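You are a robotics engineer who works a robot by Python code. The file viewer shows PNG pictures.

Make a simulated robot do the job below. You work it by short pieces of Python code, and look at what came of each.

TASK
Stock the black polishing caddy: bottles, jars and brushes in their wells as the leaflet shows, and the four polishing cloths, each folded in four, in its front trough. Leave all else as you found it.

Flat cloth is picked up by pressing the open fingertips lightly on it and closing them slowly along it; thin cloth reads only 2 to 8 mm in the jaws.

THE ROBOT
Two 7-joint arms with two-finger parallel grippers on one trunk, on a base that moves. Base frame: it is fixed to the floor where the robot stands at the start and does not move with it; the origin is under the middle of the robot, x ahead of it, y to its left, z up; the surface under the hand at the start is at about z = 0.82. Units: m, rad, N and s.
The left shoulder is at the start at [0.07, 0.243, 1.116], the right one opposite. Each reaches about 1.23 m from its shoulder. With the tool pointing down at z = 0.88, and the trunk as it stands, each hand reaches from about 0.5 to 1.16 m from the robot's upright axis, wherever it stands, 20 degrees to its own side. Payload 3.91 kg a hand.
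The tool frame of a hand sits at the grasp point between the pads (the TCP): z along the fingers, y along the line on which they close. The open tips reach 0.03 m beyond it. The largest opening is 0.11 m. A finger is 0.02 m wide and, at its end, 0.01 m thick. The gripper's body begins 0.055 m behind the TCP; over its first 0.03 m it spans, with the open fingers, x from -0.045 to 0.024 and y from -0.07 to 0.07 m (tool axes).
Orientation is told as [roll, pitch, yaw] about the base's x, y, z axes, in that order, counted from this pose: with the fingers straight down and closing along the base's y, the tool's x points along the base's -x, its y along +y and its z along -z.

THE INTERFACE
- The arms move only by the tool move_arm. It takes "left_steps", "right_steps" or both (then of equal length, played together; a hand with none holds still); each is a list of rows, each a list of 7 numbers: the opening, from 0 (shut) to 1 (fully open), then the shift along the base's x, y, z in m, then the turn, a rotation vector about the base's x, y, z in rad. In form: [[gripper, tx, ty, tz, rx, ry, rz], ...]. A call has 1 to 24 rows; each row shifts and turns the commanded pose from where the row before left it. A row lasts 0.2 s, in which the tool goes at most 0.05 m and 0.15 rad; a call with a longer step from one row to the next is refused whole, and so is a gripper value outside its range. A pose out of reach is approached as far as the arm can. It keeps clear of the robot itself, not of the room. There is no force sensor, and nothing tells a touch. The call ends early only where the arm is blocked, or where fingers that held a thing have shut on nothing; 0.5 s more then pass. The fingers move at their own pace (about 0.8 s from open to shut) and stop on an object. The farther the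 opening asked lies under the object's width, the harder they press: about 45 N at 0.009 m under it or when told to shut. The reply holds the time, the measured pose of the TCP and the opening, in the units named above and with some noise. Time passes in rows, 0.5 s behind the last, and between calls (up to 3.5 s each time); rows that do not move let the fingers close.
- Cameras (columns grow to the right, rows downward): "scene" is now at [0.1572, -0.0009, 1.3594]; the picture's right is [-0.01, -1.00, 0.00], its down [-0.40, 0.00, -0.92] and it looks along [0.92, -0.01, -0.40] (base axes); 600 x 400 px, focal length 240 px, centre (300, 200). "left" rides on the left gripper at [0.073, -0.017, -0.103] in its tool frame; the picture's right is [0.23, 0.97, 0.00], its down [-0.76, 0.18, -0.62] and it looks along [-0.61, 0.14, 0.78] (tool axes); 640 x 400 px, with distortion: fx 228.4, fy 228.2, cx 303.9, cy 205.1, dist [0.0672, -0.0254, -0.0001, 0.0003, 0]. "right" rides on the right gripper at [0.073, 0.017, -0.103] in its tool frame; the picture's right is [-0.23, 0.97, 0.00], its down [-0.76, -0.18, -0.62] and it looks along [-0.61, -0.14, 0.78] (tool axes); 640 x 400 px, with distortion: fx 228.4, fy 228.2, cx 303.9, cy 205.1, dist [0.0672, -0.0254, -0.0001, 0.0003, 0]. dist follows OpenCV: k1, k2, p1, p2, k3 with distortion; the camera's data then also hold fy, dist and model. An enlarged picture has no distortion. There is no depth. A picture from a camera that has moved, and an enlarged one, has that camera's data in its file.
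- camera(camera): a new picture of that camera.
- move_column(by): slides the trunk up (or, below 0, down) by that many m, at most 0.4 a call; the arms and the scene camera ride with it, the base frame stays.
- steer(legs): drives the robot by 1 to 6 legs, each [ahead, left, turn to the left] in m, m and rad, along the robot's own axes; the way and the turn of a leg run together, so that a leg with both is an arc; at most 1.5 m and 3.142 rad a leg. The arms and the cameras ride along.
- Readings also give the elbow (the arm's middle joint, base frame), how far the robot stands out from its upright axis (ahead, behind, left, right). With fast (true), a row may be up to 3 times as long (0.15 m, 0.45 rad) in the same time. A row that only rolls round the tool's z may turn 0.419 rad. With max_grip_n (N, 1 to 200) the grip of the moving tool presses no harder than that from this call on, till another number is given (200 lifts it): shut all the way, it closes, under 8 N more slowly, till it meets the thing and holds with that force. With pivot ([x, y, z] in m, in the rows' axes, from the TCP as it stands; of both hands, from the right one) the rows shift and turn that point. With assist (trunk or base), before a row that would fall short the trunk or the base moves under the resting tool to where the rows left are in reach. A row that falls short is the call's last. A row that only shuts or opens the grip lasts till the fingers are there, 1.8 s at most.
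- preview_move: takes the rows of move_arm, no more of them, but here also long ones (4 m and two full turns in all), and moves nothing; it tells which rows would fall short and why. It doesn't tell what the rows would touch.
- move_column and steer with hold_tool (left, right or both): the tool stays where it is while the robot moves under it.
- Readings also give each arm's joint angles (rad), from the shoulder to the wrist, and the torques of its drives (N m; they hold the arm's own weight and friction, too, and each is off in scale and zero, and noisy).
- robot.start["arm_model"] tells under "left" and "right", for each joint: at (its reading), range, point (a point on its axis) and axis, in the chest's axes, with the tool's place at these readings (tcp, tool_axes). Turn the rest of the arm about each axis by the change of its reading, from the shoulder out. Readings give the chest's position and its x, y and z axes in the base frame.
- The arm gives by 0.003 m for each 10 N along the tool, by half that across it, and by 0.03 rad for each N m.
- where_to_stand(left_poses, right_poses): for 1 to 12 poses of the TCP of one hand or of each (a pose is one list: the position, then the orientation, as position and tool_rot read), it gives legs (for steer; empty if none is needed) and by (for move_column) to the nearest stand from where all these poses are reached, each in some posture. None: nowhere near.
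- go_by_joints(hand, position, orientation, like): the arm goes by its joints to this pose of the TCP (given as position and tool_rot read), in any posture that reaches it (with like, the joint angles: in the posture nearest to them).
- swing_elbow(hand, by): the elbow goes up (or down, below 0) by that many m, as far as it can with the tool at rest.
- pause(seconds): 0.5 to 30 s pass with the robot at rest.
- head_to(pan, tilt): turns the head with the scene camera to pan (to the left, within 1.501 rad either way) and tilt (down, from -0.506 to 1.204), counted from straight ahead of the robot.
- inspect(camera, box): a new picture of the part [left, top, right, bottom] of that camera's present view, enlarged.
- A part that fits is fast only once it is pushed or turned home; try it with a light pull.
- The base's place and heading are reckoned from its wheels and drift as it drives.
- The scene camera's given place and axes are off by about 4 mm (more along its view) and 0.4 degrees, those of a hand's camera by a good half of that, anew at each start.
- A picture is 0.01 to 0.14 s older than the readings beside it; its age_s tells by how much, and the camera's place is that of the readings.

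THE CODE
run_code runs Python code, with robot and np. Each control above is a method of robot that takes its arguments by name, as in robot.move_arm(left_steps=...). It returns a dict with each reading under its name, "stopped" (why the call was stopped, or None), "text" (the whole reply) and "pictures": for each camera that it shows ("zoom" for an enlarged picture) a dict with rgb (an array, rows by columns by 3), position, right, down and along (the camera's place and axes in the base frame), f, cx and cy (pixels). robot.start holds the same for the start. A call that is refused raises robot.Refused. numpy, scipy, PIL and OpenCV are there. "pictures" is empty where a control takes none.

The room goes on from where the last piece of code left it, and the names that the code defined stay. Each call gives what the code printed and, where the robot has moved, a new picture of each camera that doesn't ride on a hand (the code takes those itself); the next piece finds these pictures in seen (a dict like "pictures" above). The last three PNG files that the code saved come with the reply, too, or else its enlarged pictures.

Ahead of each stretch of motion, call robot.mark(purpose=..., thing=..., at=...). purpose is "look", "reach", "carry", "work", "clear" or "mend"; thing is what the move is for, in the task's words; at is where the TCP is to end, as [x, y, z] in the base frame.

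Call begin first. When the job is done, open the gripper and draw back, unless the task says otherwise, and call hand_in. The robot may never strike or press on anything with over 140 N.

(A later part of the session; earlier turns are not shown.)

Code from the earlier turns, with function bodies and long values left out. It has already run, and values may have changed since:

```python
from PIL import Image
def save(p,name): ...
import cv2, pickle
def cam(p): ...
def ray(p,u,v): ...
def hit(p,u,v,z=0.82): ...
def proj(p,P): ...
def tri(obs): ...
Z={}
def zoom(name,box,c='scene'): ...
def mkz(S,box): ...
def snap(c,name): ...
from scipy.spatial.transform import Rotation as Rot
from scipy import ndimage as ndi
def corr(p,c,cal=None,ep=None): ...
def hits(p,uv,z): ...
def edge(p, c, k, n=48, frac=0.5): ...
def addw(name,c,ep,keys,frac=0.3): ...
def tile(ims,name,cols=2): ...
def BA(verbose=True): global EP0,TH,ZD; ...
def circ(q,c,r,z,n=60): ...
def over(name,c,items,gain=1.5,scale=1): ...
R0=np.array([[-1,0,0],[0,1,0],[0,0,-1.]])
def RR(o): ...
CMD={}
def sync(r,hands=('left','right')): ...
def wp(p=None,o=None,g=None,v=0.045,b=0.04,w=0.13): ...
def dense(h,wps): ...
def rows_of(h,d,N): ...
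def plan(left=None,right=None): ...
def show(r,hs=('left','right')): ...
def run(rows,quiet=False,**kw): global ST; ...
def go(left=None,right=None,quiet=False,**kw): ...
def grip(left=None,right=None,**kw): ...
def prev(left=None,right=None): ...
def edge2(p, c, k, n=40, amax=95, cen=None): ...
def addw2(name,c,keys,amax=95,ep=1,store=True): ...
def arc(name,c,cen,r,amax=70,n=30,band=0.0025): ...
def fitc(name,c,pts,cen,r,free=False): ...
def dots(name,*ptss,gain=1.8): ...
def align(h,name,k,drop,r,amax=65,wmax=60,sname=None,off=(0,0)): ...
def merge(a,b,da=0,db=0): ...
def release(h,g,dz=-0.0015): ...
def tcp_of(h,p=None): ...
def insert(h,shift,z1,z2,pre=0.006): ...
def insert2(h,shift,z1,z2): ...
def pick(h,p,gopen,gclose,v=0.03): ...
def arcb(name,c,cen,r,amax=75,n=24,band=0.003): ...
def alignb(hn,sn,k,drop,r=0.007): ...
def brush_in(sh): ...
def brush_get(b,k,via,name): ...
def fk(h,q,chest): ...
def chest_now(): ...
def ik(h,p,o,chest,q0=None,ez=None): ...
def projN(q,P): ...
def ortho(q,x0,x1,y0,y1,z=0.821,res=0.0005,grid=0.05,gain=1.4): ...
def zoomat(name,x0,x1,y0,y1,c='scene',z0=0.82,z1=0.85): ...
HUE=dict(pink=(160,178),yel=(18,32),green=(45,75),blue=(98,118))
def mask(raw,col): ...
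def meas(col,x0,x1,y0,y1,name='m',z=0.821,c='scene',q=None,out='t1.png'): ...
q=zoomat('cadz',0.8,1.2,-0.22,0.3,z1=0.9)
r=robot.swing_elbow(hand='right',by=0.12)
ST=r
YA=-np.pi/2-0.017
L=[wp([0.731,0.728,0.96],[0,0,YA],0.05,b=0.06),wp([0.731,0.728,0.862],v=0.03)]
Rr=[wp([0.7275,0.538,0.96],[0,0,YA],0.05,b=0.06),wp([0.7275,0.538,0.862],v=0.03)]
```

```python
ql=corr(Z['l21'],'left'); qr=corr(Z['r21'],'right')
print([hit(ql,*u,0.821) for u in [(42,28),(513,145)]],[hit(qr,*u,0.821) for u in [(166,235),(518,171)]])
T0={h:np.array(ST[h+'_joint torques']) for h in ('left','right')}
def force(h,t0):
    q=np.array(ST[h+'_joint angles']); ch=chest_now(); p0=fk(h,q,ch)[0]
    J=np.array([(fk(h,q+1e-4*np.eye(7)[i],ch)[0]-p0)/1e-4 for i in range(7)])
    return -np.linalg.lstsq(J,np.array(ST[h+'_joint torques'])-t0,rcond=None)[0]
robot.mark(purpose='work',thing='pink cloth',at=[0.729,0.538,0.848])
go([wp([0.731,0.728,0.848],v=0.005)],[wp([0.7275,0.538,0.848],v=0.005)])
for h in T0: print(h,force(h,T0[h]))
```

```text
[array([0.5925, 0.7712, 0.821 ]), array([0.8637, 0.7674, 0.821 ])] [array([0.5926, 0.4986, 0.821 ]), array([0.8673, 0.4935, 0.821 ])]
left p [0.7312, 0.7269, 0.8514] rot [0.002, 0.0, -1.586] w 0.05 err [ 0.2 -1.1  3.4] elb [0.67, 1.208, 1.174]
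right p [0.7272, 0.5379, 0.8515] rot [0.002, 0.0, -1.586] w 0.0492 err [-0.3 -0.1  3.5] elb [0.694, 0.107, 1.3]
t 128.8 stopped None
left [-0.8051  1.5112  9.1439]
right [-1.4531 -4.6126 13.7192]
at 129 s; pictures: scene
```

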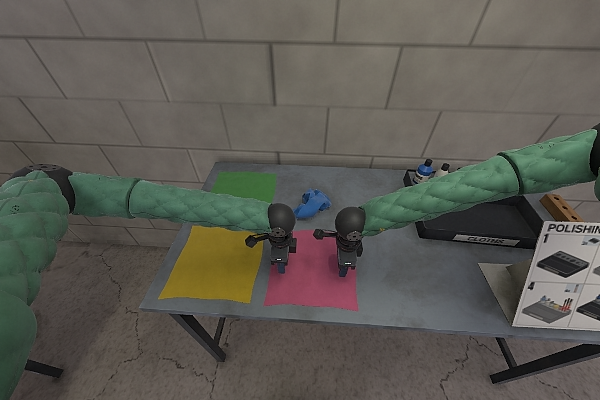

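```python
def pinch(hs,g0,dz=0.0,step=0.005):
    gs=list(np.arange(g0-step,0.0135,-step))+[0,0,0]
    rows={h:[[g/0.11,0,0,dz if i==0 else 0,0,0,0] for i,g in enumerate(gs)] for h in hs}
    return run(rows)
pinch(('left','right'),0.05,0.001)
snap('left','l22'); snap('right','r22'); zoom('l22a',[204,90,404,215],'left')
```

```text
left p [0.7312, 0.7265, 0.8515] rot [0.002, -0.007, -1.59] w 0.0021 err [ 0.2 -1.5  2.5] elb [0.669, 1.209, 1.174]
right p [0.7279, 0.538, 0.8515] rot [0.0, 0.007, -1.583] w 0.0023 err [0.4 0.  2.5] elb [0.693, 0.106, 1.3]
t 136.3 stopped None
at 136 s; pictures: scene, l22.png, r22.png, l22a.png
```

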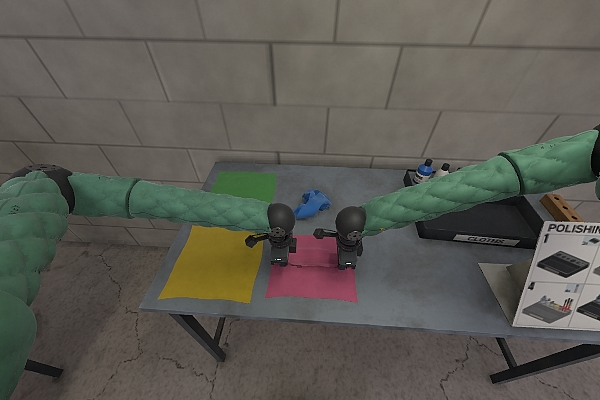

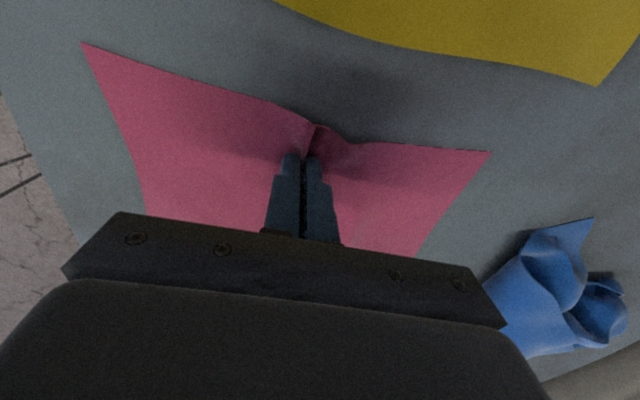

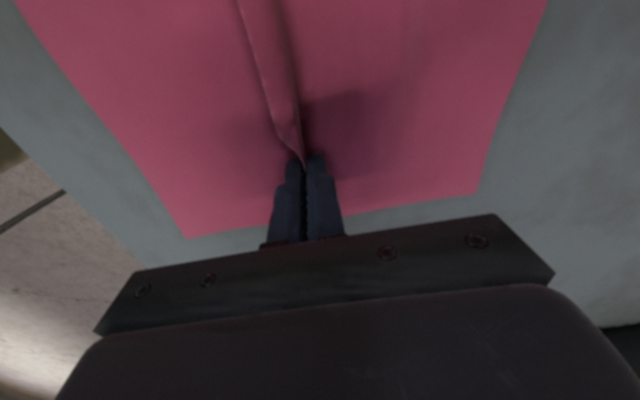

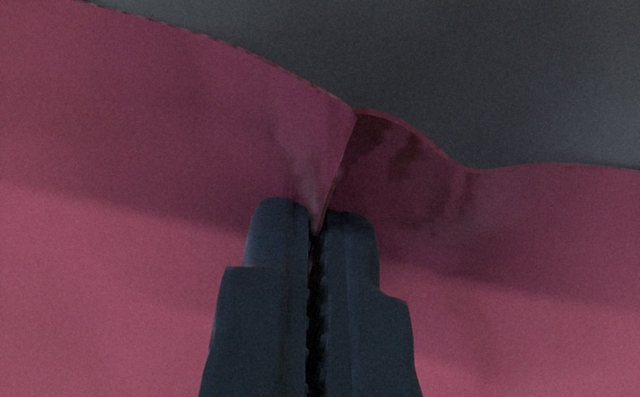

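```python
robot.mark(purpose='work',thing='pink cloth: first fold',at=[0.70,0.538,0.99])
go([wp([0.731,0.728,0.91],v=0.02),wp([0.702,0.728,0.988],v=0.02)],[wp([0.7275,0.538,0.91],v=0.02),wp([0.6985,0.538,0.988],v=0.02)])
snap('left','l23'); snap('right','r23'); zoom('s23',[240,215,390,315])
```

```text
left p [0.7022, 0.7267, 0.9881] rot [0.0, -0.005, -1.588] w 0.0021 err [ 0.2 -1.3  0.1] elb [0.674, 1.225, 1.24]
right p [0.6978, 0.5368, 0.9873] rot [0.0, 0.005, -1.585] w 0.0023 err [-0.7 -1.2 -0.7] elb [0.667, 0.077, 1.381]
t 139.2 stopped None
at 141 s; pictures: scene, l23.png, r23.png, s23.png
```

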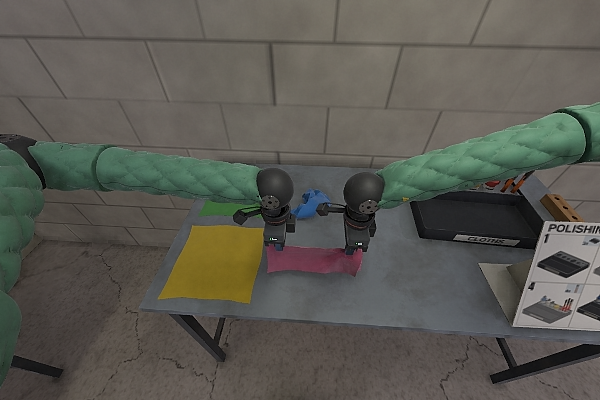

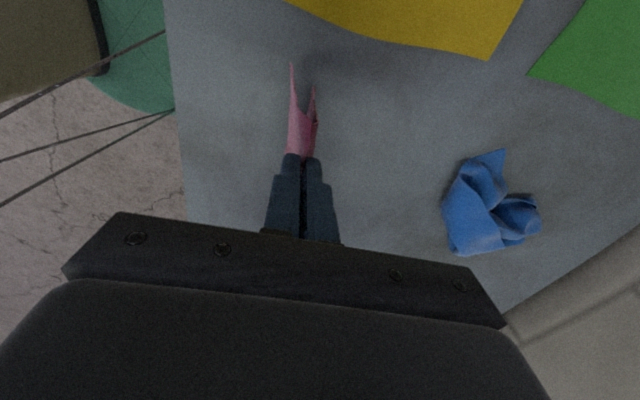

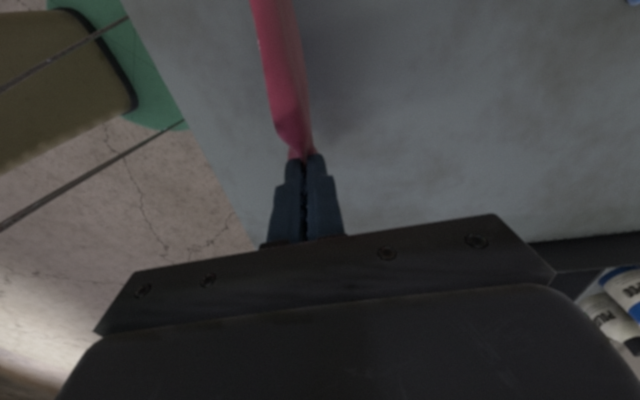

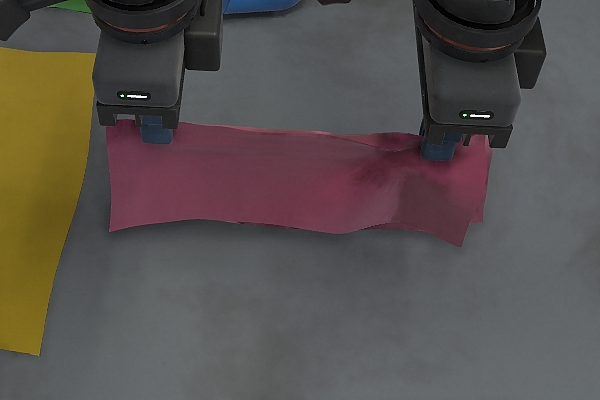

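```python
def tipwp(tip,R,g=None,**k):
    z=R.as_matrix()@R0[:,2]; return wp(np.array(tip)-0.03*z,R,g,**k)
LAY=[(0.025,0.110,0.05),(0.085,0.066,0.2),(0.124,0.026,0.38),(0.137,0.011,0.45)]
def laypath(p0,d,yaw,base=0.82,prof=LAY,tilt=1.0,v=0.018):
    d=np.array([d[0],d[1],0.]); ax=np.cross([0,0,1],d); out=[]
    for s,H,th in prof:
        out.append(tipwp(np.array([p0[0],p0[1],base+H])+s*d,Rot.from_rotvec(ax*th*tilt)*RR([0,0,yaw]),v=v,b=0.02))
    return out
d=[np.cos(0.017),-np.sin(0.017)]
L=laypath([0.702,0.728],d,YA); Rr=laypath([0.6985,0.538],d,YA); prev(L,Rr)
go(L,Rr)
snap('left','l24'); snap('right','r24'); zoom('s24',[240,205,390,305])
```

```text
left every row is in reach
right every row is in reach
left p [0.8533, 0.7242, 0.8575] rot [-0.447, -0.002, -1.586] w 0.0021 err [ 1.3 -1.2 -0.5] elb [0.705, 1.153, 1.171]
right p [0.8492, 0.5343, 0.8568] rot [-0.447, 0.0, -1.587] w 0.0023 err [ 0.7 -1.1 -1.2] elb [0.718, 0.147, 1.282]
t 144.5 stopped None
at 145 s; pictures: scene, l24.png, r24.png, s24.png
```

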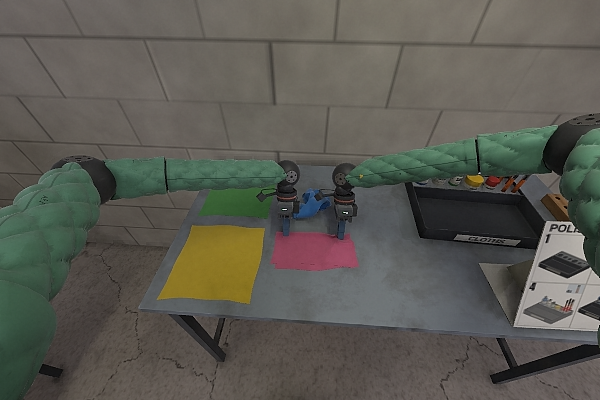

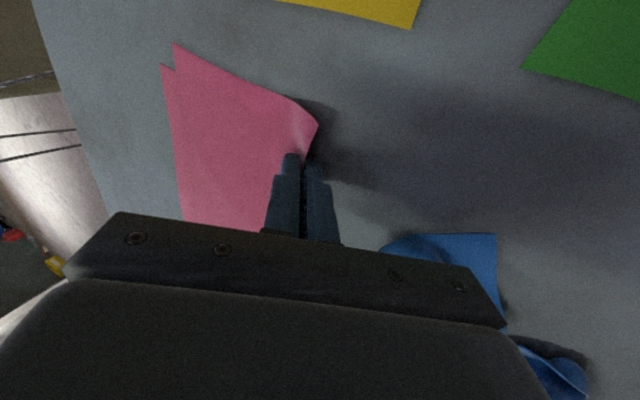

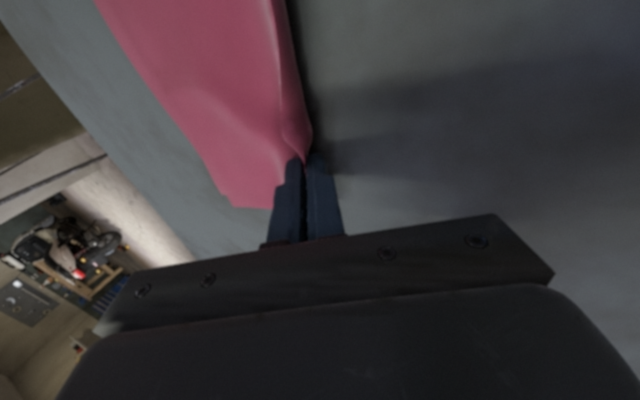

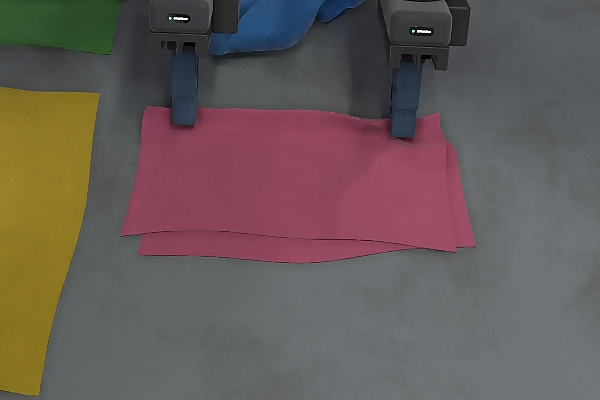

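```python
def letgo(hs,g=0.024):
    run({h:[[g/0.11,0,0,0.002,0,0,0],[g/0.11,0,0,0.001,0,0,0],[g/0.11,0,0,0.001,0,0,0]] for h in hs},quiet=True)
robot.mark(purpose='clear',thing='pink cloth',at=[0.80,0.63,0.98])
letgo(('left','right'))
pl,pr=CMD['left']['p'],CMD['right']['p']
go([wp(pl+[0.03,0,0.06],v=0.02,b=0.03),wp([0.80,1.04,1.05],[0,0,YA],0.05)],[wp(pr+[0.03,0,0.06],v=0.02,b=0.03),wp([0.83,0.60,0.98],[0,0,-0.4],0.055)])
_=meas('pink',0.62,0.92,0.46,0.80,out='t1.png'); snap('right','r25')
```

```text
left p [0.7992, 1.0397, 1.0499] rot [0.002, -0.002, -1.59] w 0.0502 err [-0.8 -0.3 -0.1] elb [0.447, 1.4, 1.297]
right p [0.8287, 0.5989, 0.9808] rot [0.0, -0.002, -0.4] w 0.0532 err [-1.3 -1.1  0.8] elb [0.714, 0.143, 1.361]
t 150.2 stopped None
pink corners NR FR FL NL [[0.73, 0.4825], [0.865, 0.4925], [0.8605, 0.7605], [0.727, 0.768]] centroid [0.7872 0.6269] area 0.0399 rect [154. 286.] 1.0
at 150 s; pictures: scene, m.png, t1.png, r25.png
```

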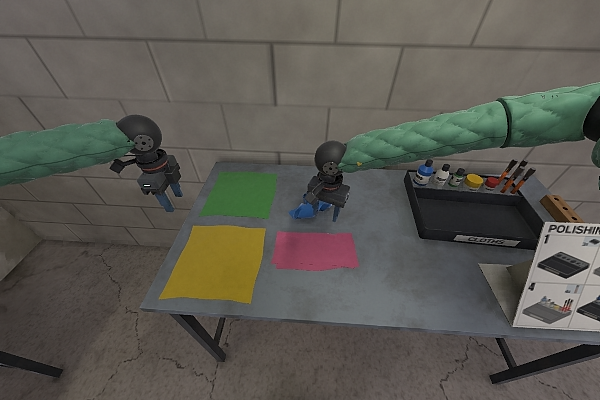

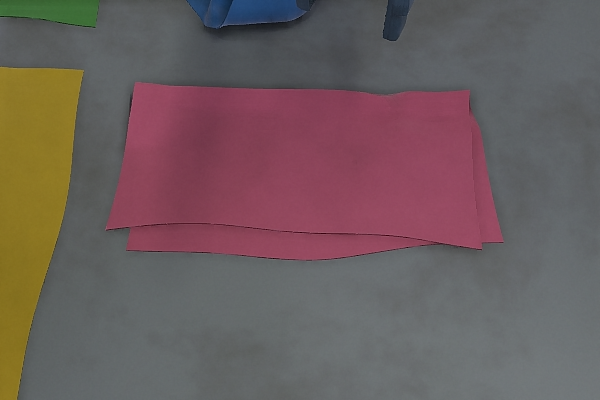

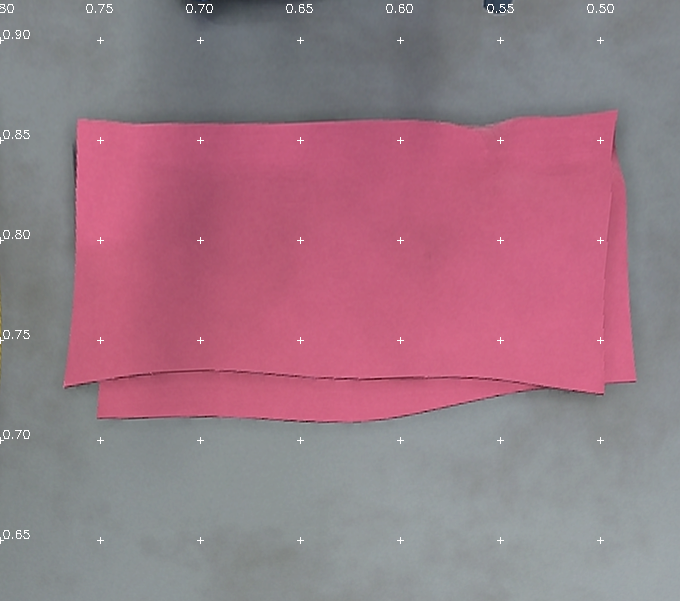

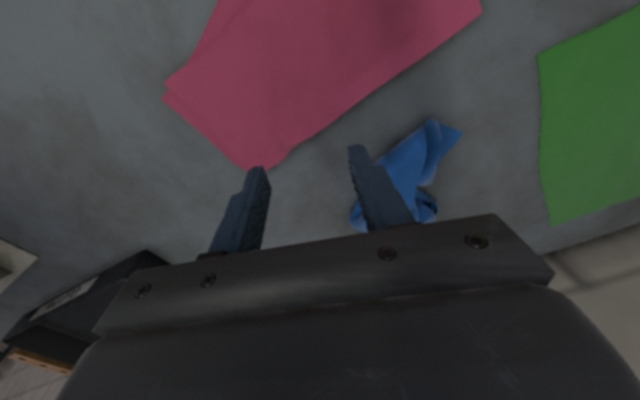

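```python
robot.mark(purpose='reach',thing='pink cloth: middle of the folded strip',at=[0.788,0.627,0.85])
go(right=[wp([0.788,0.627,0.91],[0,0,0],0.055,b=0.03),wp([0.788,0.627,0.865],v=0.02,b=0),wp([0.788,0.627,0.85],v=0.006)])
def pinch(hs,g0,dz=0.0,step=0.005):
    gs=list(np.arange(g0-step,0.0135,-step))+[0]
    rows={h:[[g/0.11,0,0,(dz if i==0 else 0)+(0.0001 if i%2 else -0.0001)*(g>0),0,0,0] for i,g in enumerate(gs)] for h in hs}
    return run(rows)
robot.mark(purpose='work',thing='pink cloth: second fold',at=[0.788,0.627,0.85])
pinch(('right',),0.055)
snap('right','r26'); zoom('r26a',[204,50,404,215],'right'); zoom('s26',[250,205,380,292])
```

```text
right p [0.787, 0.6257, 0.8523] rot [-0.002, 0.0, -0.002] w 0.0559 err [-1.  -1.3  2.3] elb [0.737, 0.185, 1.286]
t 153.0 stopped None
right p [0.7873, 0.6256, 0.8524] rot [-0.002, 0.002, 0.0] w 0.0084 err [-0.7 -1.4  2.4] elb [0.737, 0.185, 1.286]
t 160.1 stopped None
at 160 s; pictures: scene, r26.png, r26a.png, s26.png
```

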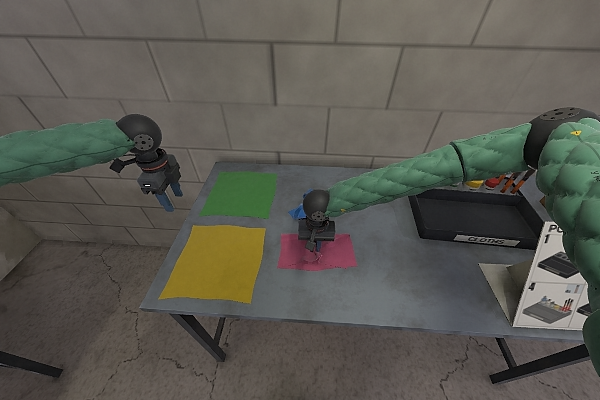

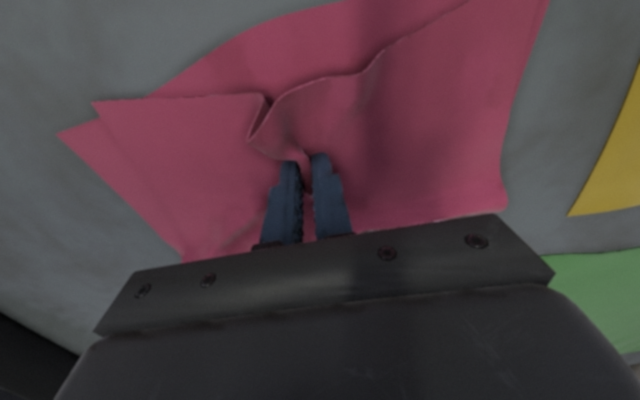

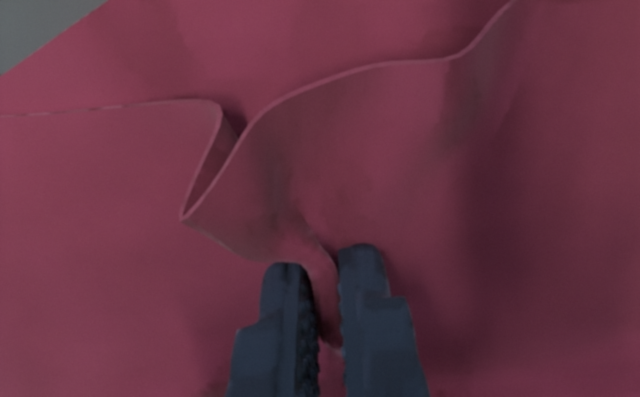

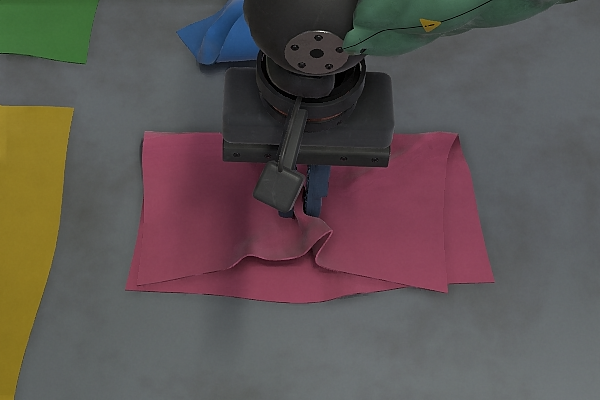

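```python
_=meas('pink',0.66,0.92,0.46,0.80,out='t1.png')
zoom('r26b',[160,150,400,300],'right'); snap('left','l26')
Image.open('t1.png').save('ot1.png')
```

```text
pink corners NR FR FL NL [[0.7305, 0.489], [0.859, 0.5025], [0.849, 0.746], [0.7135, 0.7465]] centroid [0.7757 0.62  ] area 0.0288 rect [147. 258.] 2.6
at 160 s; pictures: r26b.png, l26.png, ot1.png
```

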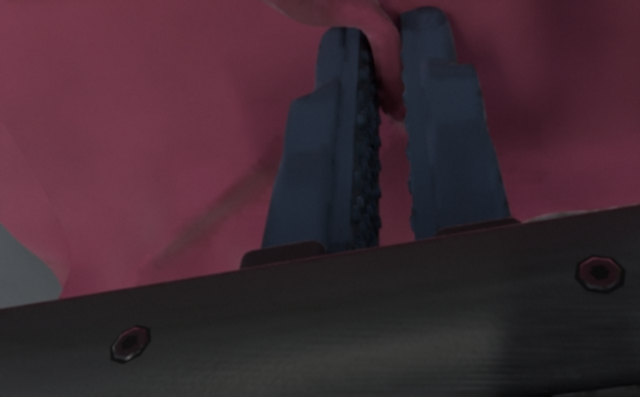

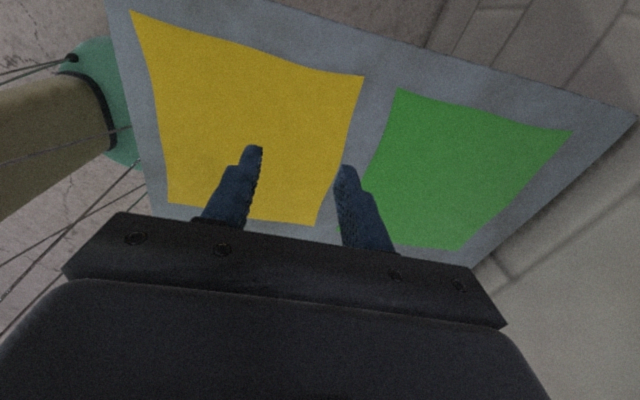

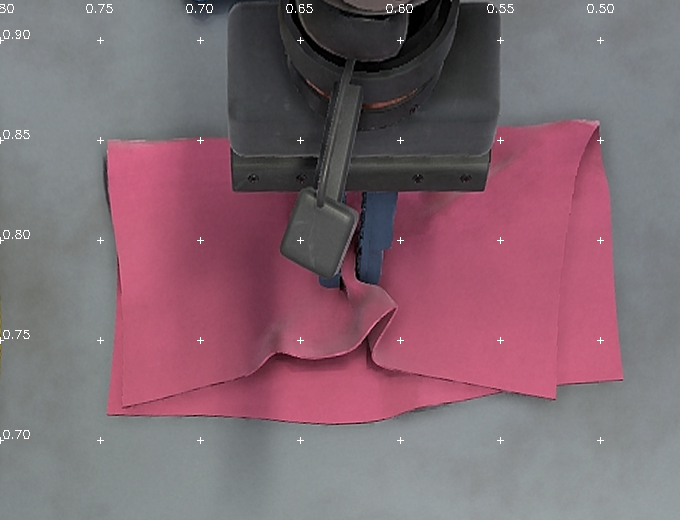

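```python
robot.mark(purpose='carry',thing='pink cloth',at=[0.788,0.627,0.91])
go(right=[wp([0.788,0.627,0.91],v=0.015)])
snap('right','r27'); zoom('s27',[250,205,380,292])
```

```text
right p [0.7869, 0.6263, 0.9092] rot [-0.002, 0.003, 0.0] w 0.0082 err [-1.1 -0.7 -0.8] elb [0.733, 0.175, 1.321]
t 162.2 stopped None
at 162 s; pictures: scene, r27.png, s27.png
```

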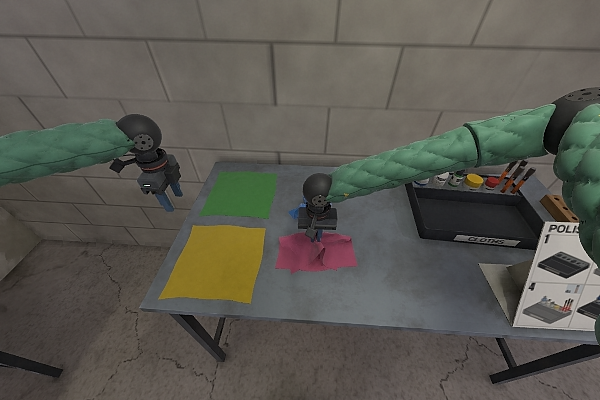

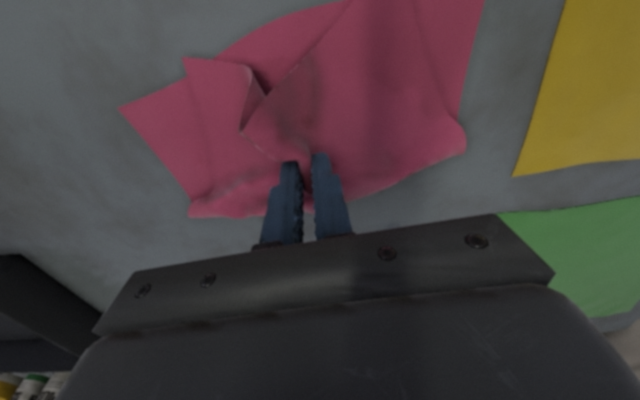

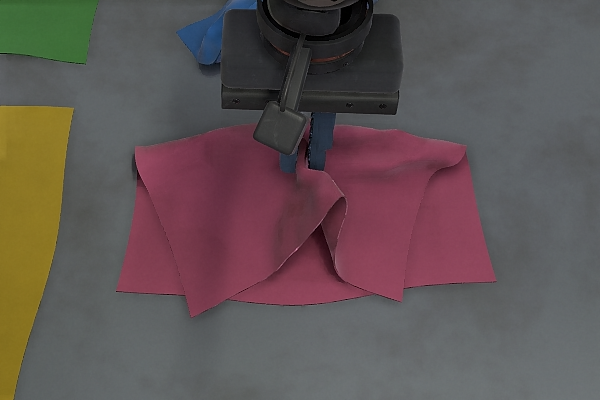

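```python
robot.mark(purpose='mend',thing='pink cloth: set the top layer back',at=[0.788,0.627,0.852])
go(right=[wp([0.788,0.627,0.862],v=0.015,b=0),wp([0.788,0.627,0.8515],v=0.006)])
rows=[[g/0.11,0,0,0,0,0,0] for g in (0.025,0.045,0.07,0.09)]
run({'right':rows})
go(right=[wp([0.788,0.627,0.90],v=0.02,b=0.02),wp([0.76,0.50,0.97],[0,0,-0.8],0.03)])
_=meas('pink',0.62,0.92,0.46,0.80,out='t1.png')
```

```text
right p [0.7872, 0.6259, 0.853] rot [-0.002, 0.003, 0.0] w 0.0082 err [-0.8 -1.1  1.5] elb [0.737, 0.185, 1.287]
t 163.7 stopped None
right p [0.7874, 0.6258, 0.8525] rot [0.004, -0.002, 0.0] w 0.0897 err [-0.6 -1.2  1. ] elb [0.737, 0.184, 1.286]
t 165.8 stopped None
right p [0.7585, 0.4986, 0.9697] rot [0.005, 0.0, -0.805] w 0.0302 err [-1.5 -1.4 -0.3] elb [0.643, 0.043, 1.348]
t 168.2 stopped None
pink corners NR FR FL NL [[0.7345, 0.4935], [0.8635, 0.5075], [0.8335, 0.771], [0.7045, 0.761]] centroid [0.7842 0.6327] area 0.0373 rect [150. 271.] 6.1
at 168 s; pictures: scene, m.png, t1.png
```

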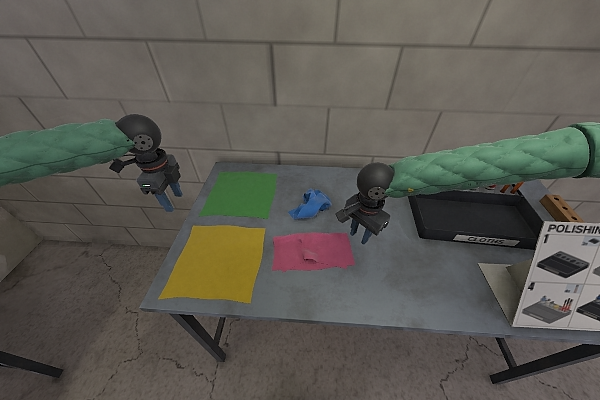

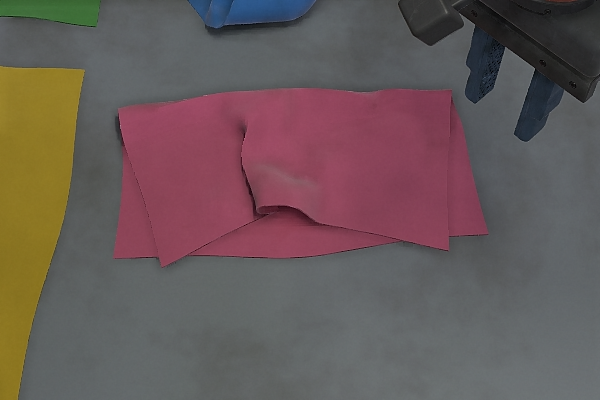

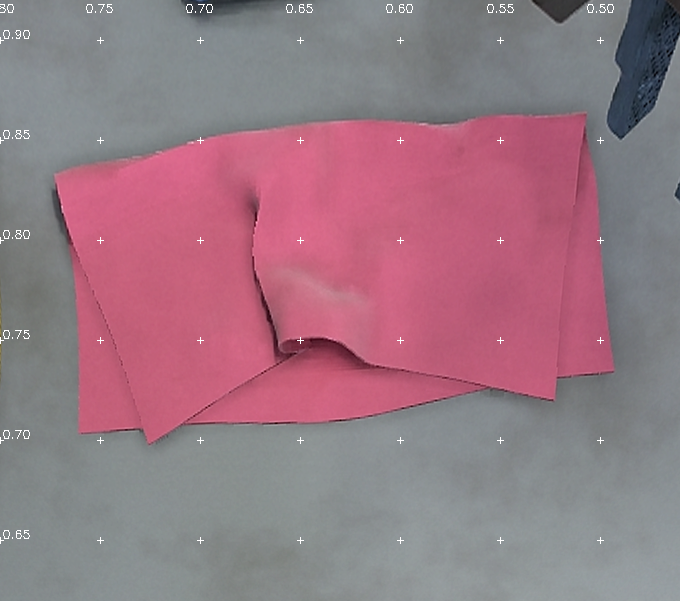

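```python
robot.mark(purpose='mend',thing='pink cloth: smooth the top layer',at=[0.742,0.516,0.851])
go([wp([0.726,0.714,0.92],[0,0,-1.35],0.0,b=0.04),wp([0.726,0.714,0.862],v=0.02,b=0),wp([0.726,0.714,0.851],v=0.006)],
   [wp([0.742,0.542,0.92],[0,0,-0.2],0.0,b=0.04),wp([0.742,0.542,0.862],v=0.02,b=0),wp([0.742,0.542,0.851],v=0.006)])
go([wp([0.720,0.747,0.851],[0,0,-1.6],v=0.006)],[wp([0.742,0.516,0.851],[0,0,0.0],v=0.006)])
zoom('s29',[250,205,380,292]); snap('right','r29'); snap('left','l29')
```

```text
left p [0.725, 0.712, 0.8528] rot [0.002, -0.002, -1.353] w 0.0 err [-1.  -2.   1.8] elb [0.668, 1.2, 1.154]
right p [0.7411, 0.5397, 0.8528] rot [0.005, -0.002, -0.201] w 0.0 err [-0.9 -2.3  1.8] elb [0.6901, 0.102, 1.289]
t 171.2 stopped None
left p [0.7192, 0.7452, 0.8528] rot [0.002, -0.005, -1.6] w 0.0 err [-0.8 -1.8  1.8] elb [0.655, 1.227, 1.174]
right p [0.7413, 0.5151, 0.8528] rot [0.005, -0.002, -0.005] w 0.0 err [-0.7 -0.9  1.8] elb [0.678, 0.084, 1.299]
t 172.9 stopped None
at 173 s; pictures: scene, s29.png, r29.png, l29.png
```

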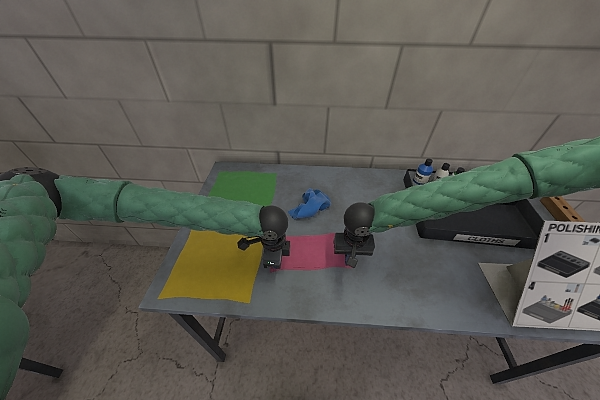

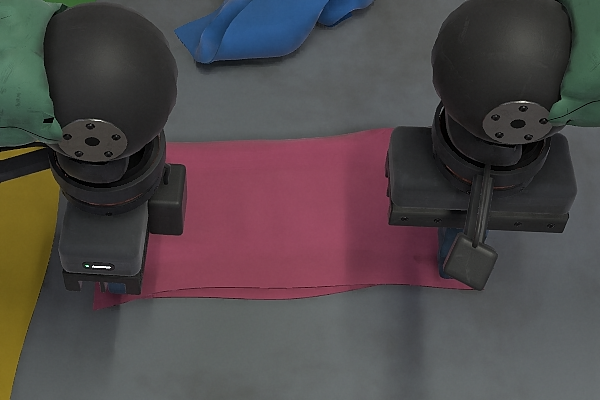

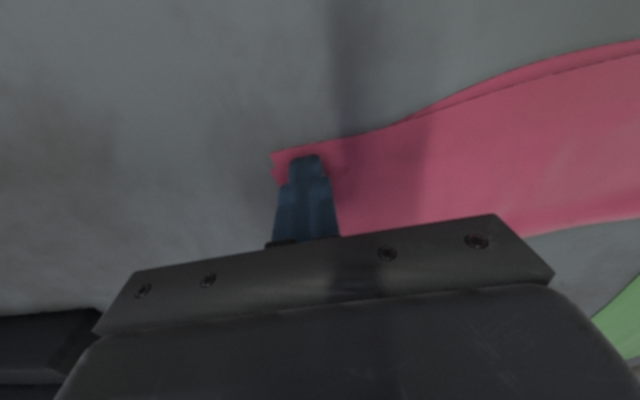

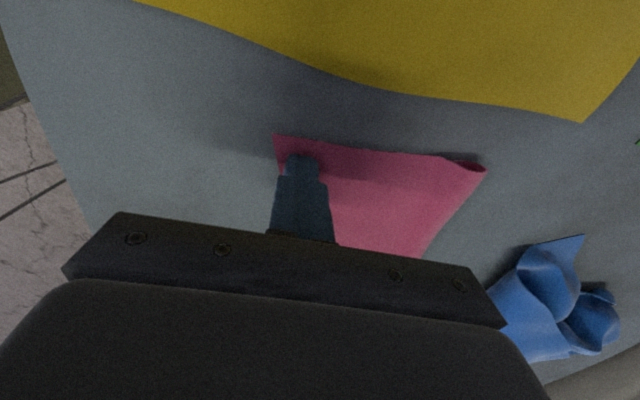

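```python
from scipy.spatial import cKDTree
def boxpts(x0,x1,y0,y1,z0,z1,s=0.008):
    return np.array(np.meshgrid(*[np.linspace(a,b,max(2,int((b-a)/s)+1)) for a,b in ((x0,x1),(y0,y1),(z0,z1))])).reshape(3,-1).T
def sph(c,r,n=150):
    i=np.arange(n)+.5; ph=np.arccos(1-2*i/n); th=np.pi*(1+5**.5)*i
    return np.array(c)+r*np.stack([np.cos(th)*np.sin(ph),np.sin(th)*np.sin(ph),np.cos(ph)],1)
def hand_pts(h,p,R,g):
    s=-1 if h=='left' else 1; w=g*0.11/2
    P=np.vstack([boxpts(-.01,.01,w,w+.011,0,.03),boxpts(-.01,.01,-w-.011,-w,0,.03),boxpts(-.01,.01,w,w+.017,-.055,0),boxpts(-.01,.01,-w-.017,-w,-.055,0),boxpts(-.024,.024,-.07,.07,-.125,-.055,.012),boxpts(-.05,-.024,-.035,.035,-.125,-.07),sph([0,0,-.135],.042),sph([0,0,-.19],.047),sph([.083,s*.019,-.116],.028),sph([.055,s*.013,-.135],.012,30)])
    return p+P@(R.as_matrix()@R0).T
def trace(rows):
    st={h:(CMD[h]['p'].copy(),CMD[h]['R'],CMD[h]['g']) for h in CMD}; out=[]
    for i in range(len(next(iter(rows.values())))):
        for h,v in rows.items():
            x=v[i]; st[h]=(st[h][0]+x[1:4],Rot.from_rotvec(x[4:7])*st[h][1],x[0])
        out.append(dict(st))
    return out
def clear(rows):
    D=[];Zm=[]
    for st in trace(rows):
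        A=hand_pts('left',*st['left']); B=hand_pts('right',*st['right']); D.append(cKDTree(A).query(B)[0].min()); Zm.append(min(A[:,2].min(),B[:,2].min()))
    print('n',len(D),'hand gap',np.round(D,3),'lowest',round(min(Zm),4)); return min(D)
def prevrows(rows):
    N=len(next(iter(rows.values())))
    if N>24:
        k=int(np.ceil(N/24)); nr={}
        for h,v in rows.items():
            nr[h]=[]
            for i in range(0,N,k):
                c=v[i:i+k]; R=Rot.identity()
                for x in c: R=Rot.from_rotvec(x[4:7])*R
                nr[h].append([c[-1][0]]+list(map(float,np.sum([x[1:4] for x in c],0)))+list(map(float,R.as_rotvec())))
        rows=nr
    print(robot.preview_move(**{h+'_steps':v for h,v in rows.items()})['text'])
def ori(yaw,pitch): return RR([0,pitch,yaw])
Y2=0.08
RN,RF=ori(Y2,-0.21),ori(Y2,0.21)
pl,pr=CMD['left']['p'],CMD['right']['p']
a=plan(left=[wp(pl+[0,0,0.05],v=0.025,b=0.02),tipwp([0.70,0.71,0.88],ori(-0.5,-0.15),0.05,b=0.04),tipwp([0.715,0.63,0.85],RN,0.05,v=0.03)])
b=plan(right=[wp(pr+[0,0,0.05],v=0.025,b=0.02),tipwp([0.84,0.56,0.875],ori(0.05,0.18),0.05,b=0.04),tipwp([0.838,0.639,0.85],RF,0.05,v=0.03)])
rows=merge(a,b); clear(rows); prevrows(rows)
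```

```text
n 16 hand gap [0.11  0.109 0.096 0.09  0.09  0.069 0.047 0.038 0.04  0.04  0.039 0.034 0.028 0.025 0.025 0.027] lowest 0.8331
every row is in reach
at 173 s; pictures: scene
```

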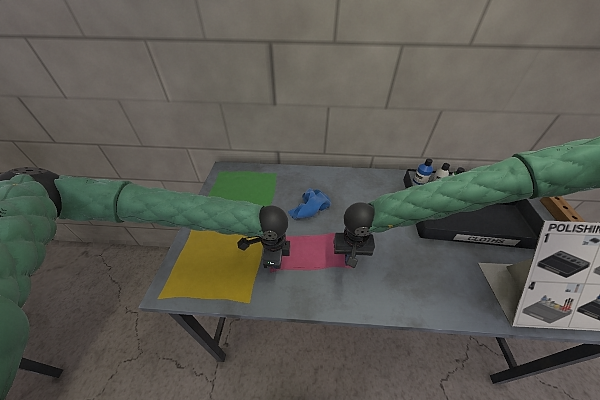

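```python
robot.mark(purpose='reach',thing='pink cloth: both ends of the second fold line',at=[0.844,0.639,0.879])
run(rows)
snap('left','l30'); snap('right','r30'); zoom('s30',[250,205,380,292])
tile([ortho(corr(Z['l30'],'left'),0.66,0.90,0.46,0.80,z=0.822,res=0.0006)[0][:400,:640],ortho(corr(Z['r30'],'right'),0.66,0.90,0.46,0.80,z=0.822,res=0.0006)[0][:400,:640],ortho(corr(Z['s30'],'scene'),0.66,0.90,0.46,0.80,z=0.822,res=0.0006)[0][:400,:640],Z['s30']['rgb']],'t1.png')
```

```text
left p [0.7088, 0.6285, 0.8789] rot [0.0, -0.209, 0.08] w 0.0503 err [ 0.  -1.  -0.4] elb [0.672, 1.126, 1.064]
right p [0.8434, 0.6372, 0.8784] rot [0.0, 0.208, 0.073] w 0.0498 err [-0.8 -2.3 -0.9] elb [0.749, 0.212, 1.3]
t 177.1 stopped None
at 177 s; pictures: scene, r30.png, s30.png, t1.png
```

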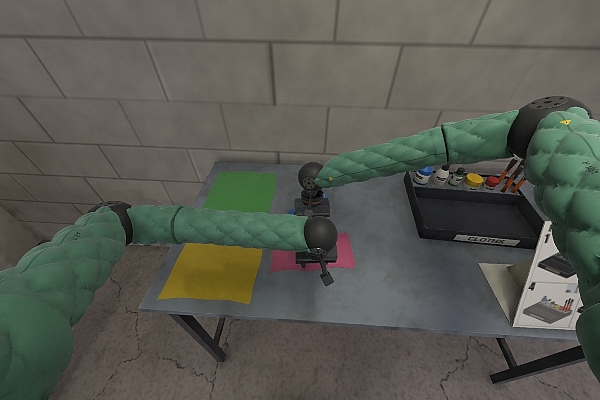

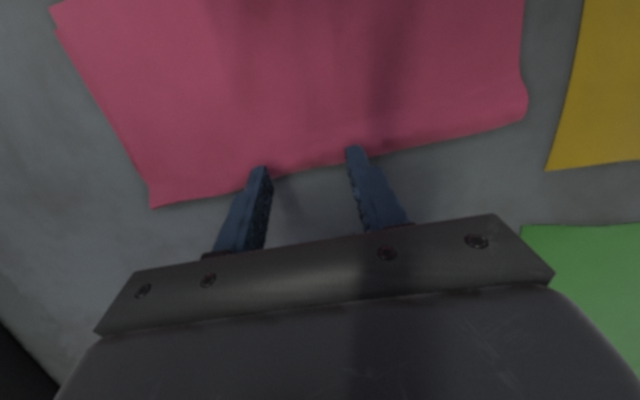

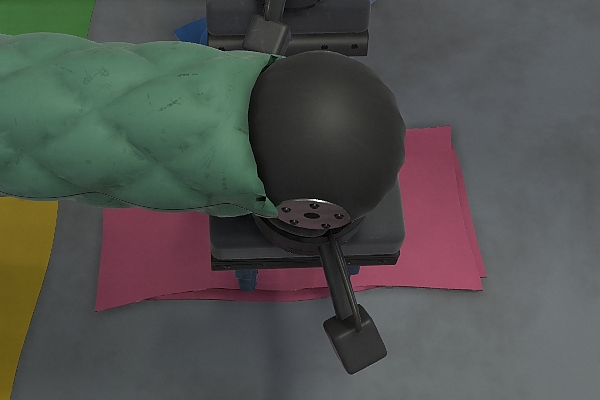

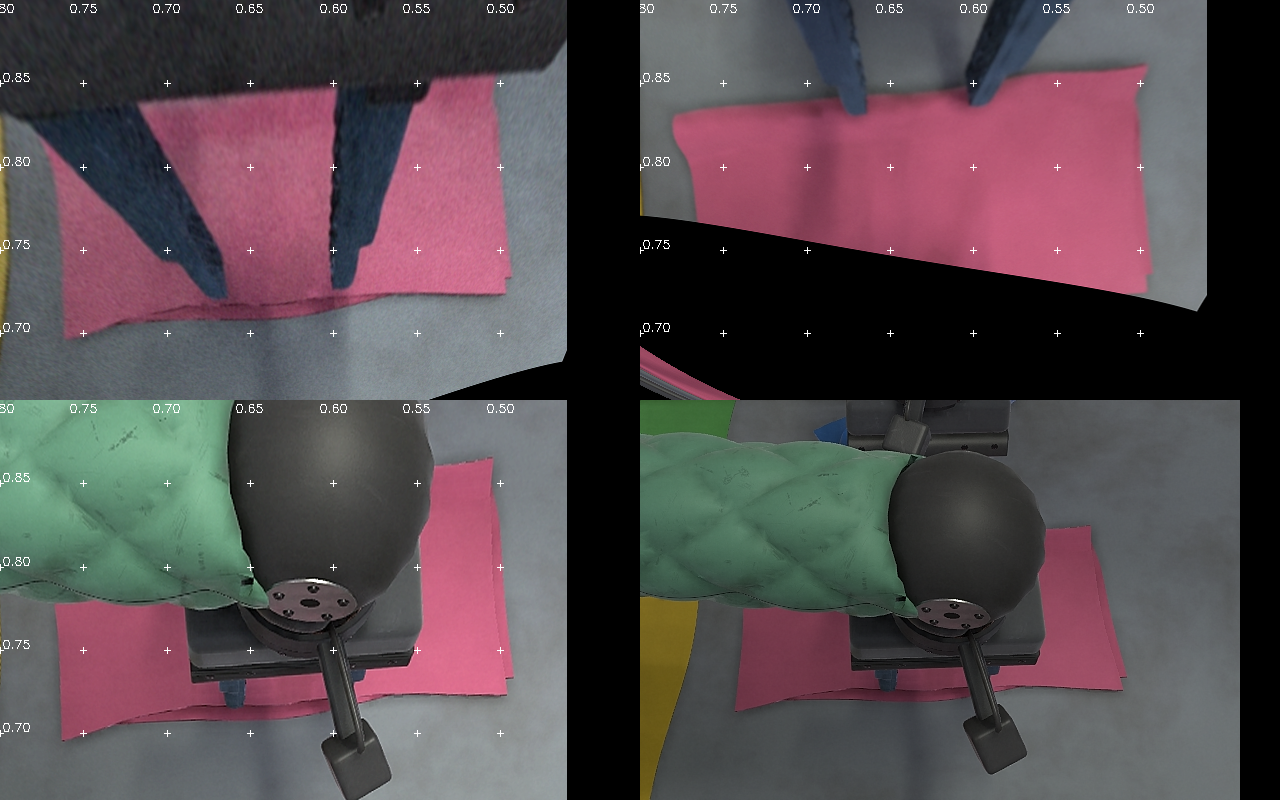

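```python
RN,RF=ori(Y2,-0.24),ori(Y2,0.33)
tn=np.array([0.7207,0.632,0.8212]); tf=np.array([0.826,0.6405,0.8235])
rows=plan([tipwp(tn+[0,0,0.014],RN,v=0.01,b=0),tipwp(tn,RN,v=0.005)],[tipwp(tf+[0,0,0.014],RF,v=0.01,b=0),tipwp(tf,RF,v=0.005)])
if clear(rows)>0.015:
    prevrows(rows); T0={h:np.array(ST[h+'_joint torques']) for h in ('left','right')}
    run(rows)
    for h in T0: print(h,force(h,T0[h]))
    zoom('l31',[224,110,384,210],'left'); zoom('r31',[224,110,384,210],'right')
```

```text
n 6 hand gap [0.029 0.033 0.035 0.035 0.035 0.035] lowest 0.8188
every row is in reach
left p [0.7134, 0.631, 0.8524] rot [-0.002, -0.239, 0.08] w 0.0503 err [-0.2 -0.4  2.1] elb [0.664, 1.128, 1.054]
right p [0.8349, 0.6392, 0.8537] rot [0.003, 0.332, 0.08] w 0.0498 err [-0.8 -2.1  1.8] elb [0.751, 0.221, 1.272]
t 178.5 stopped None
left [ 2.5895 -0.4085  6.6235]
right [-0.6454 -1.3607  5.6267]
at 179 s; pictures: scene, l31.png, r31.png
```

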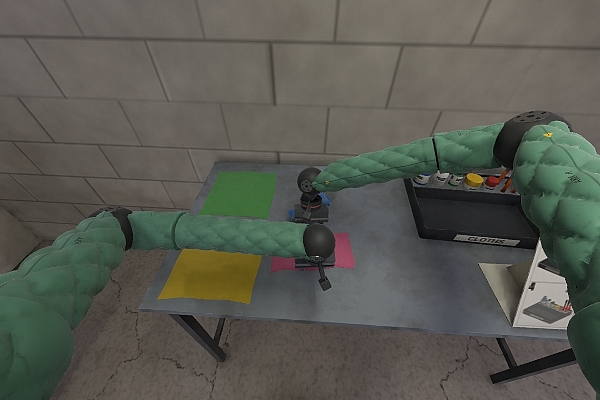

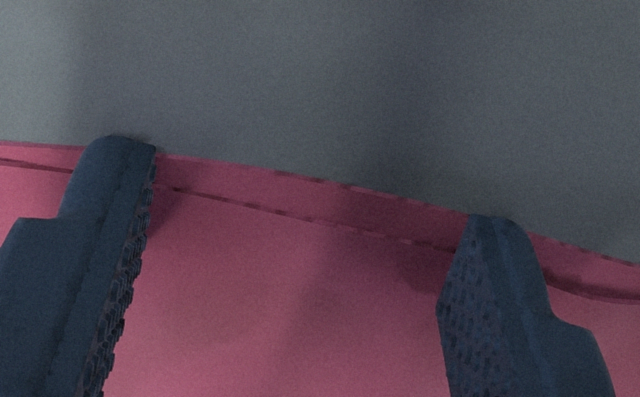

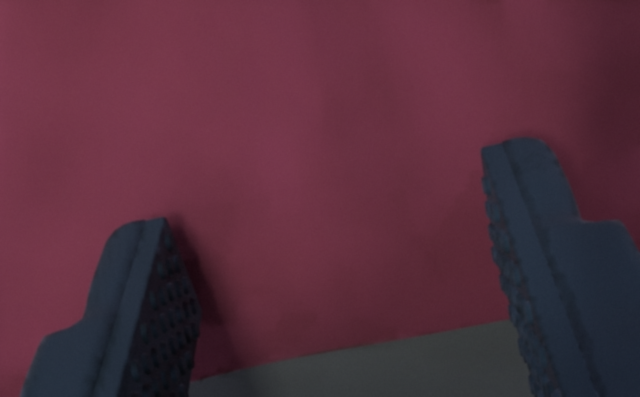

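```python
robot.mark(purpose='work',thing='pink cloth: second fold',at=[0.835,0.64,0.852])
pinch(('left','right'),0.05)
zoom('l32',[184,80,424,230],'left'); snap('right','r32'); zoom('s32',[250,205,380,292])
```

```text
left p [0.7139, 0.6309, 0.8524] rot [-0.002, -0.241, 0.082] w 0.0029 err [ 0.3 -0.5  2.2] elb [0.667, 1.128, 1.057]
right p [0.8359, 0.6394, 0.8537] rot [0.004, 0.333, 0.075] w 0.0034 err [ 0.2 -1.9  1.9] elb [0.751, 0.221, 1.271]
t 186.6 stopped None
at 187 s; pictures: scene, l32.png, r32.png, s32.png
```

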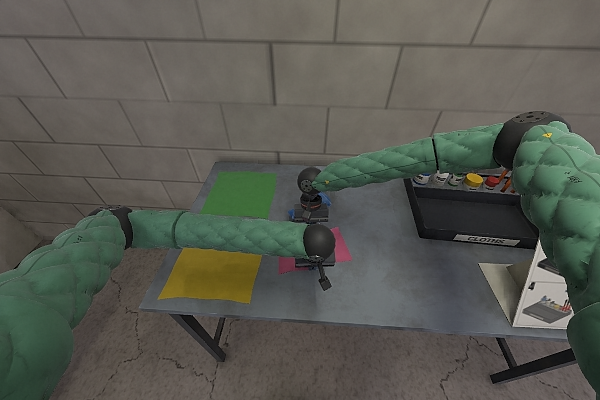

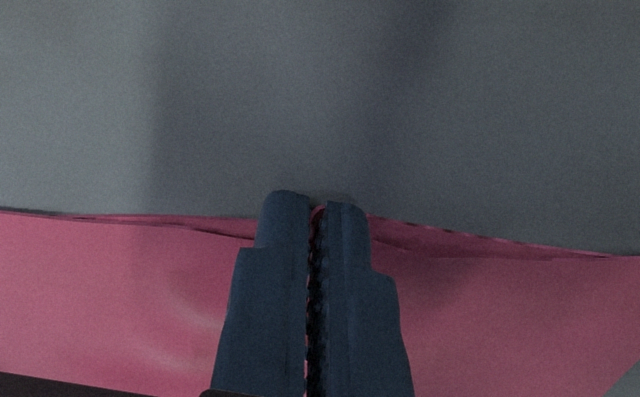

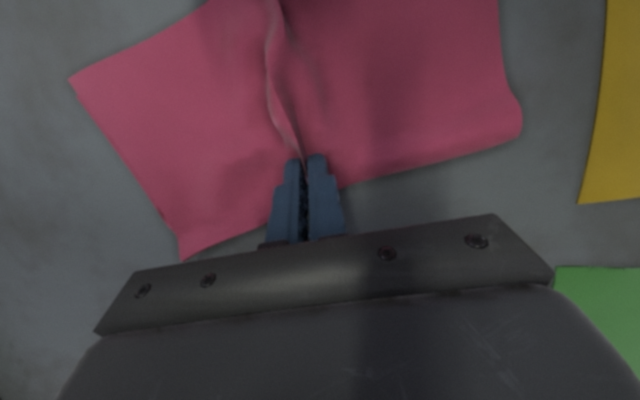

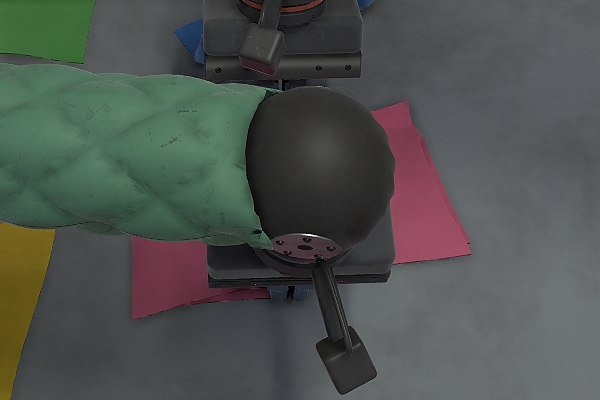

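```python
robot.mark(purpose='carry',thing='pink cloth',at=[0.836,0.64,1.0])
pl,pr=CMD['left']['p'],CMD['right']['p']
go([wp(pl+[0,0,0.04],v=0.015)],[wp(pr+[0,0,0.04],v=0.015)])
snap('left','l33'); snap('right','r33'); zoom('s33',[250,205,380,292])
```

```text
left p [0.7137, 0.6311, 0.8904] rot [-0.002, -0.239, 0.082] w 0.0029 err [ 0.1 -0.3  0.2] elb [0.675, 1.128, 1.07]
right p [0.8351, 0.6391, 0.8906] rot [0.002, 0.335, 0.075] w 0.0023 err [-0.6 -2.2 -1.2] elb [0.75, 0.213, 1.295]
t 187.9 stopped None
at 188 s; pictures: scene, l33.png, r33.png, s33.png
```

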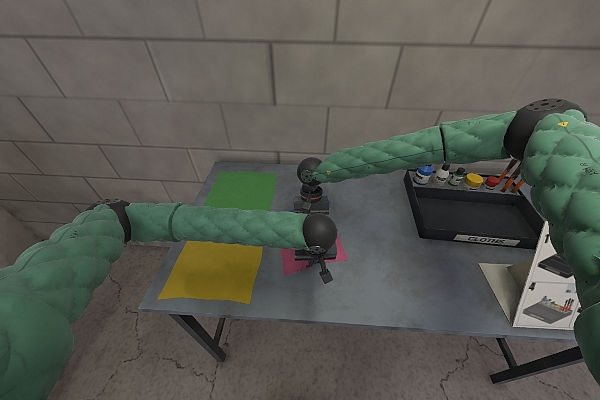

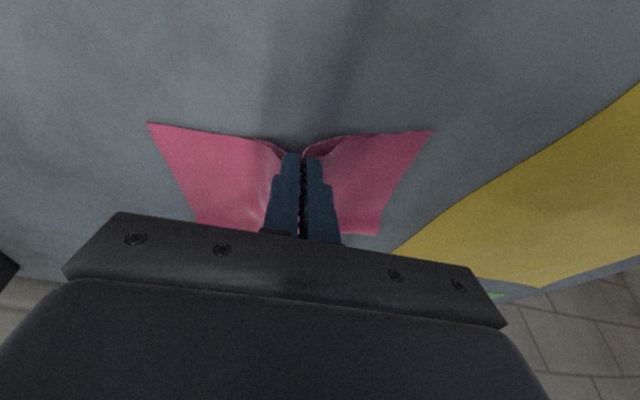

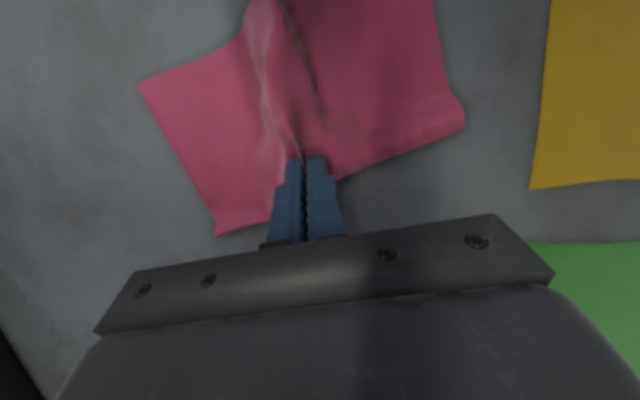

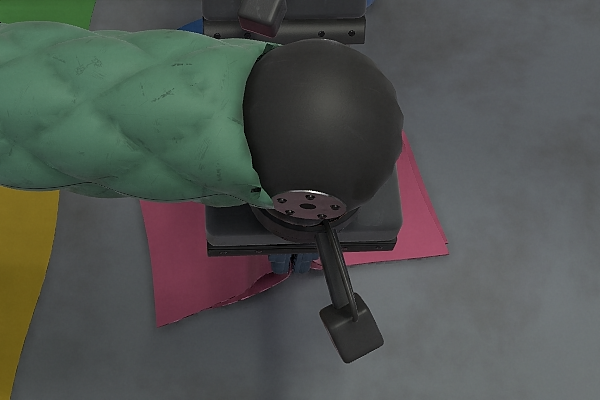

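```python
pl,pr=CMD['left']['p'],CMD['right']['p']
go([wp(pl+[0,0,0.17],v=0.025)],[wp(pr+[0,0,0.17],v=0.025)])
snap('left','l34'); snap('right','r34'); zoom('s34',[235,190,395,297])
```

```text
left p [0.7132, 0.6307, 1.0602] rot [-0.002, -0.241, 0.082] w 0.0027 err [-0.4 -0.7 -0. ] elb [0.73, 1.12, 1.202]
right p [0.8348, 0.6397, 1.0616] rot [0.002, 0.335, 0.075] w 0.0023 err [-0.9 -1.6 -0.2] elb [0.734, 0.188, 1.391]
t 190.4 stopped None
at 191 s; pictures: scene, l34.png, r34.png, s34.png
```

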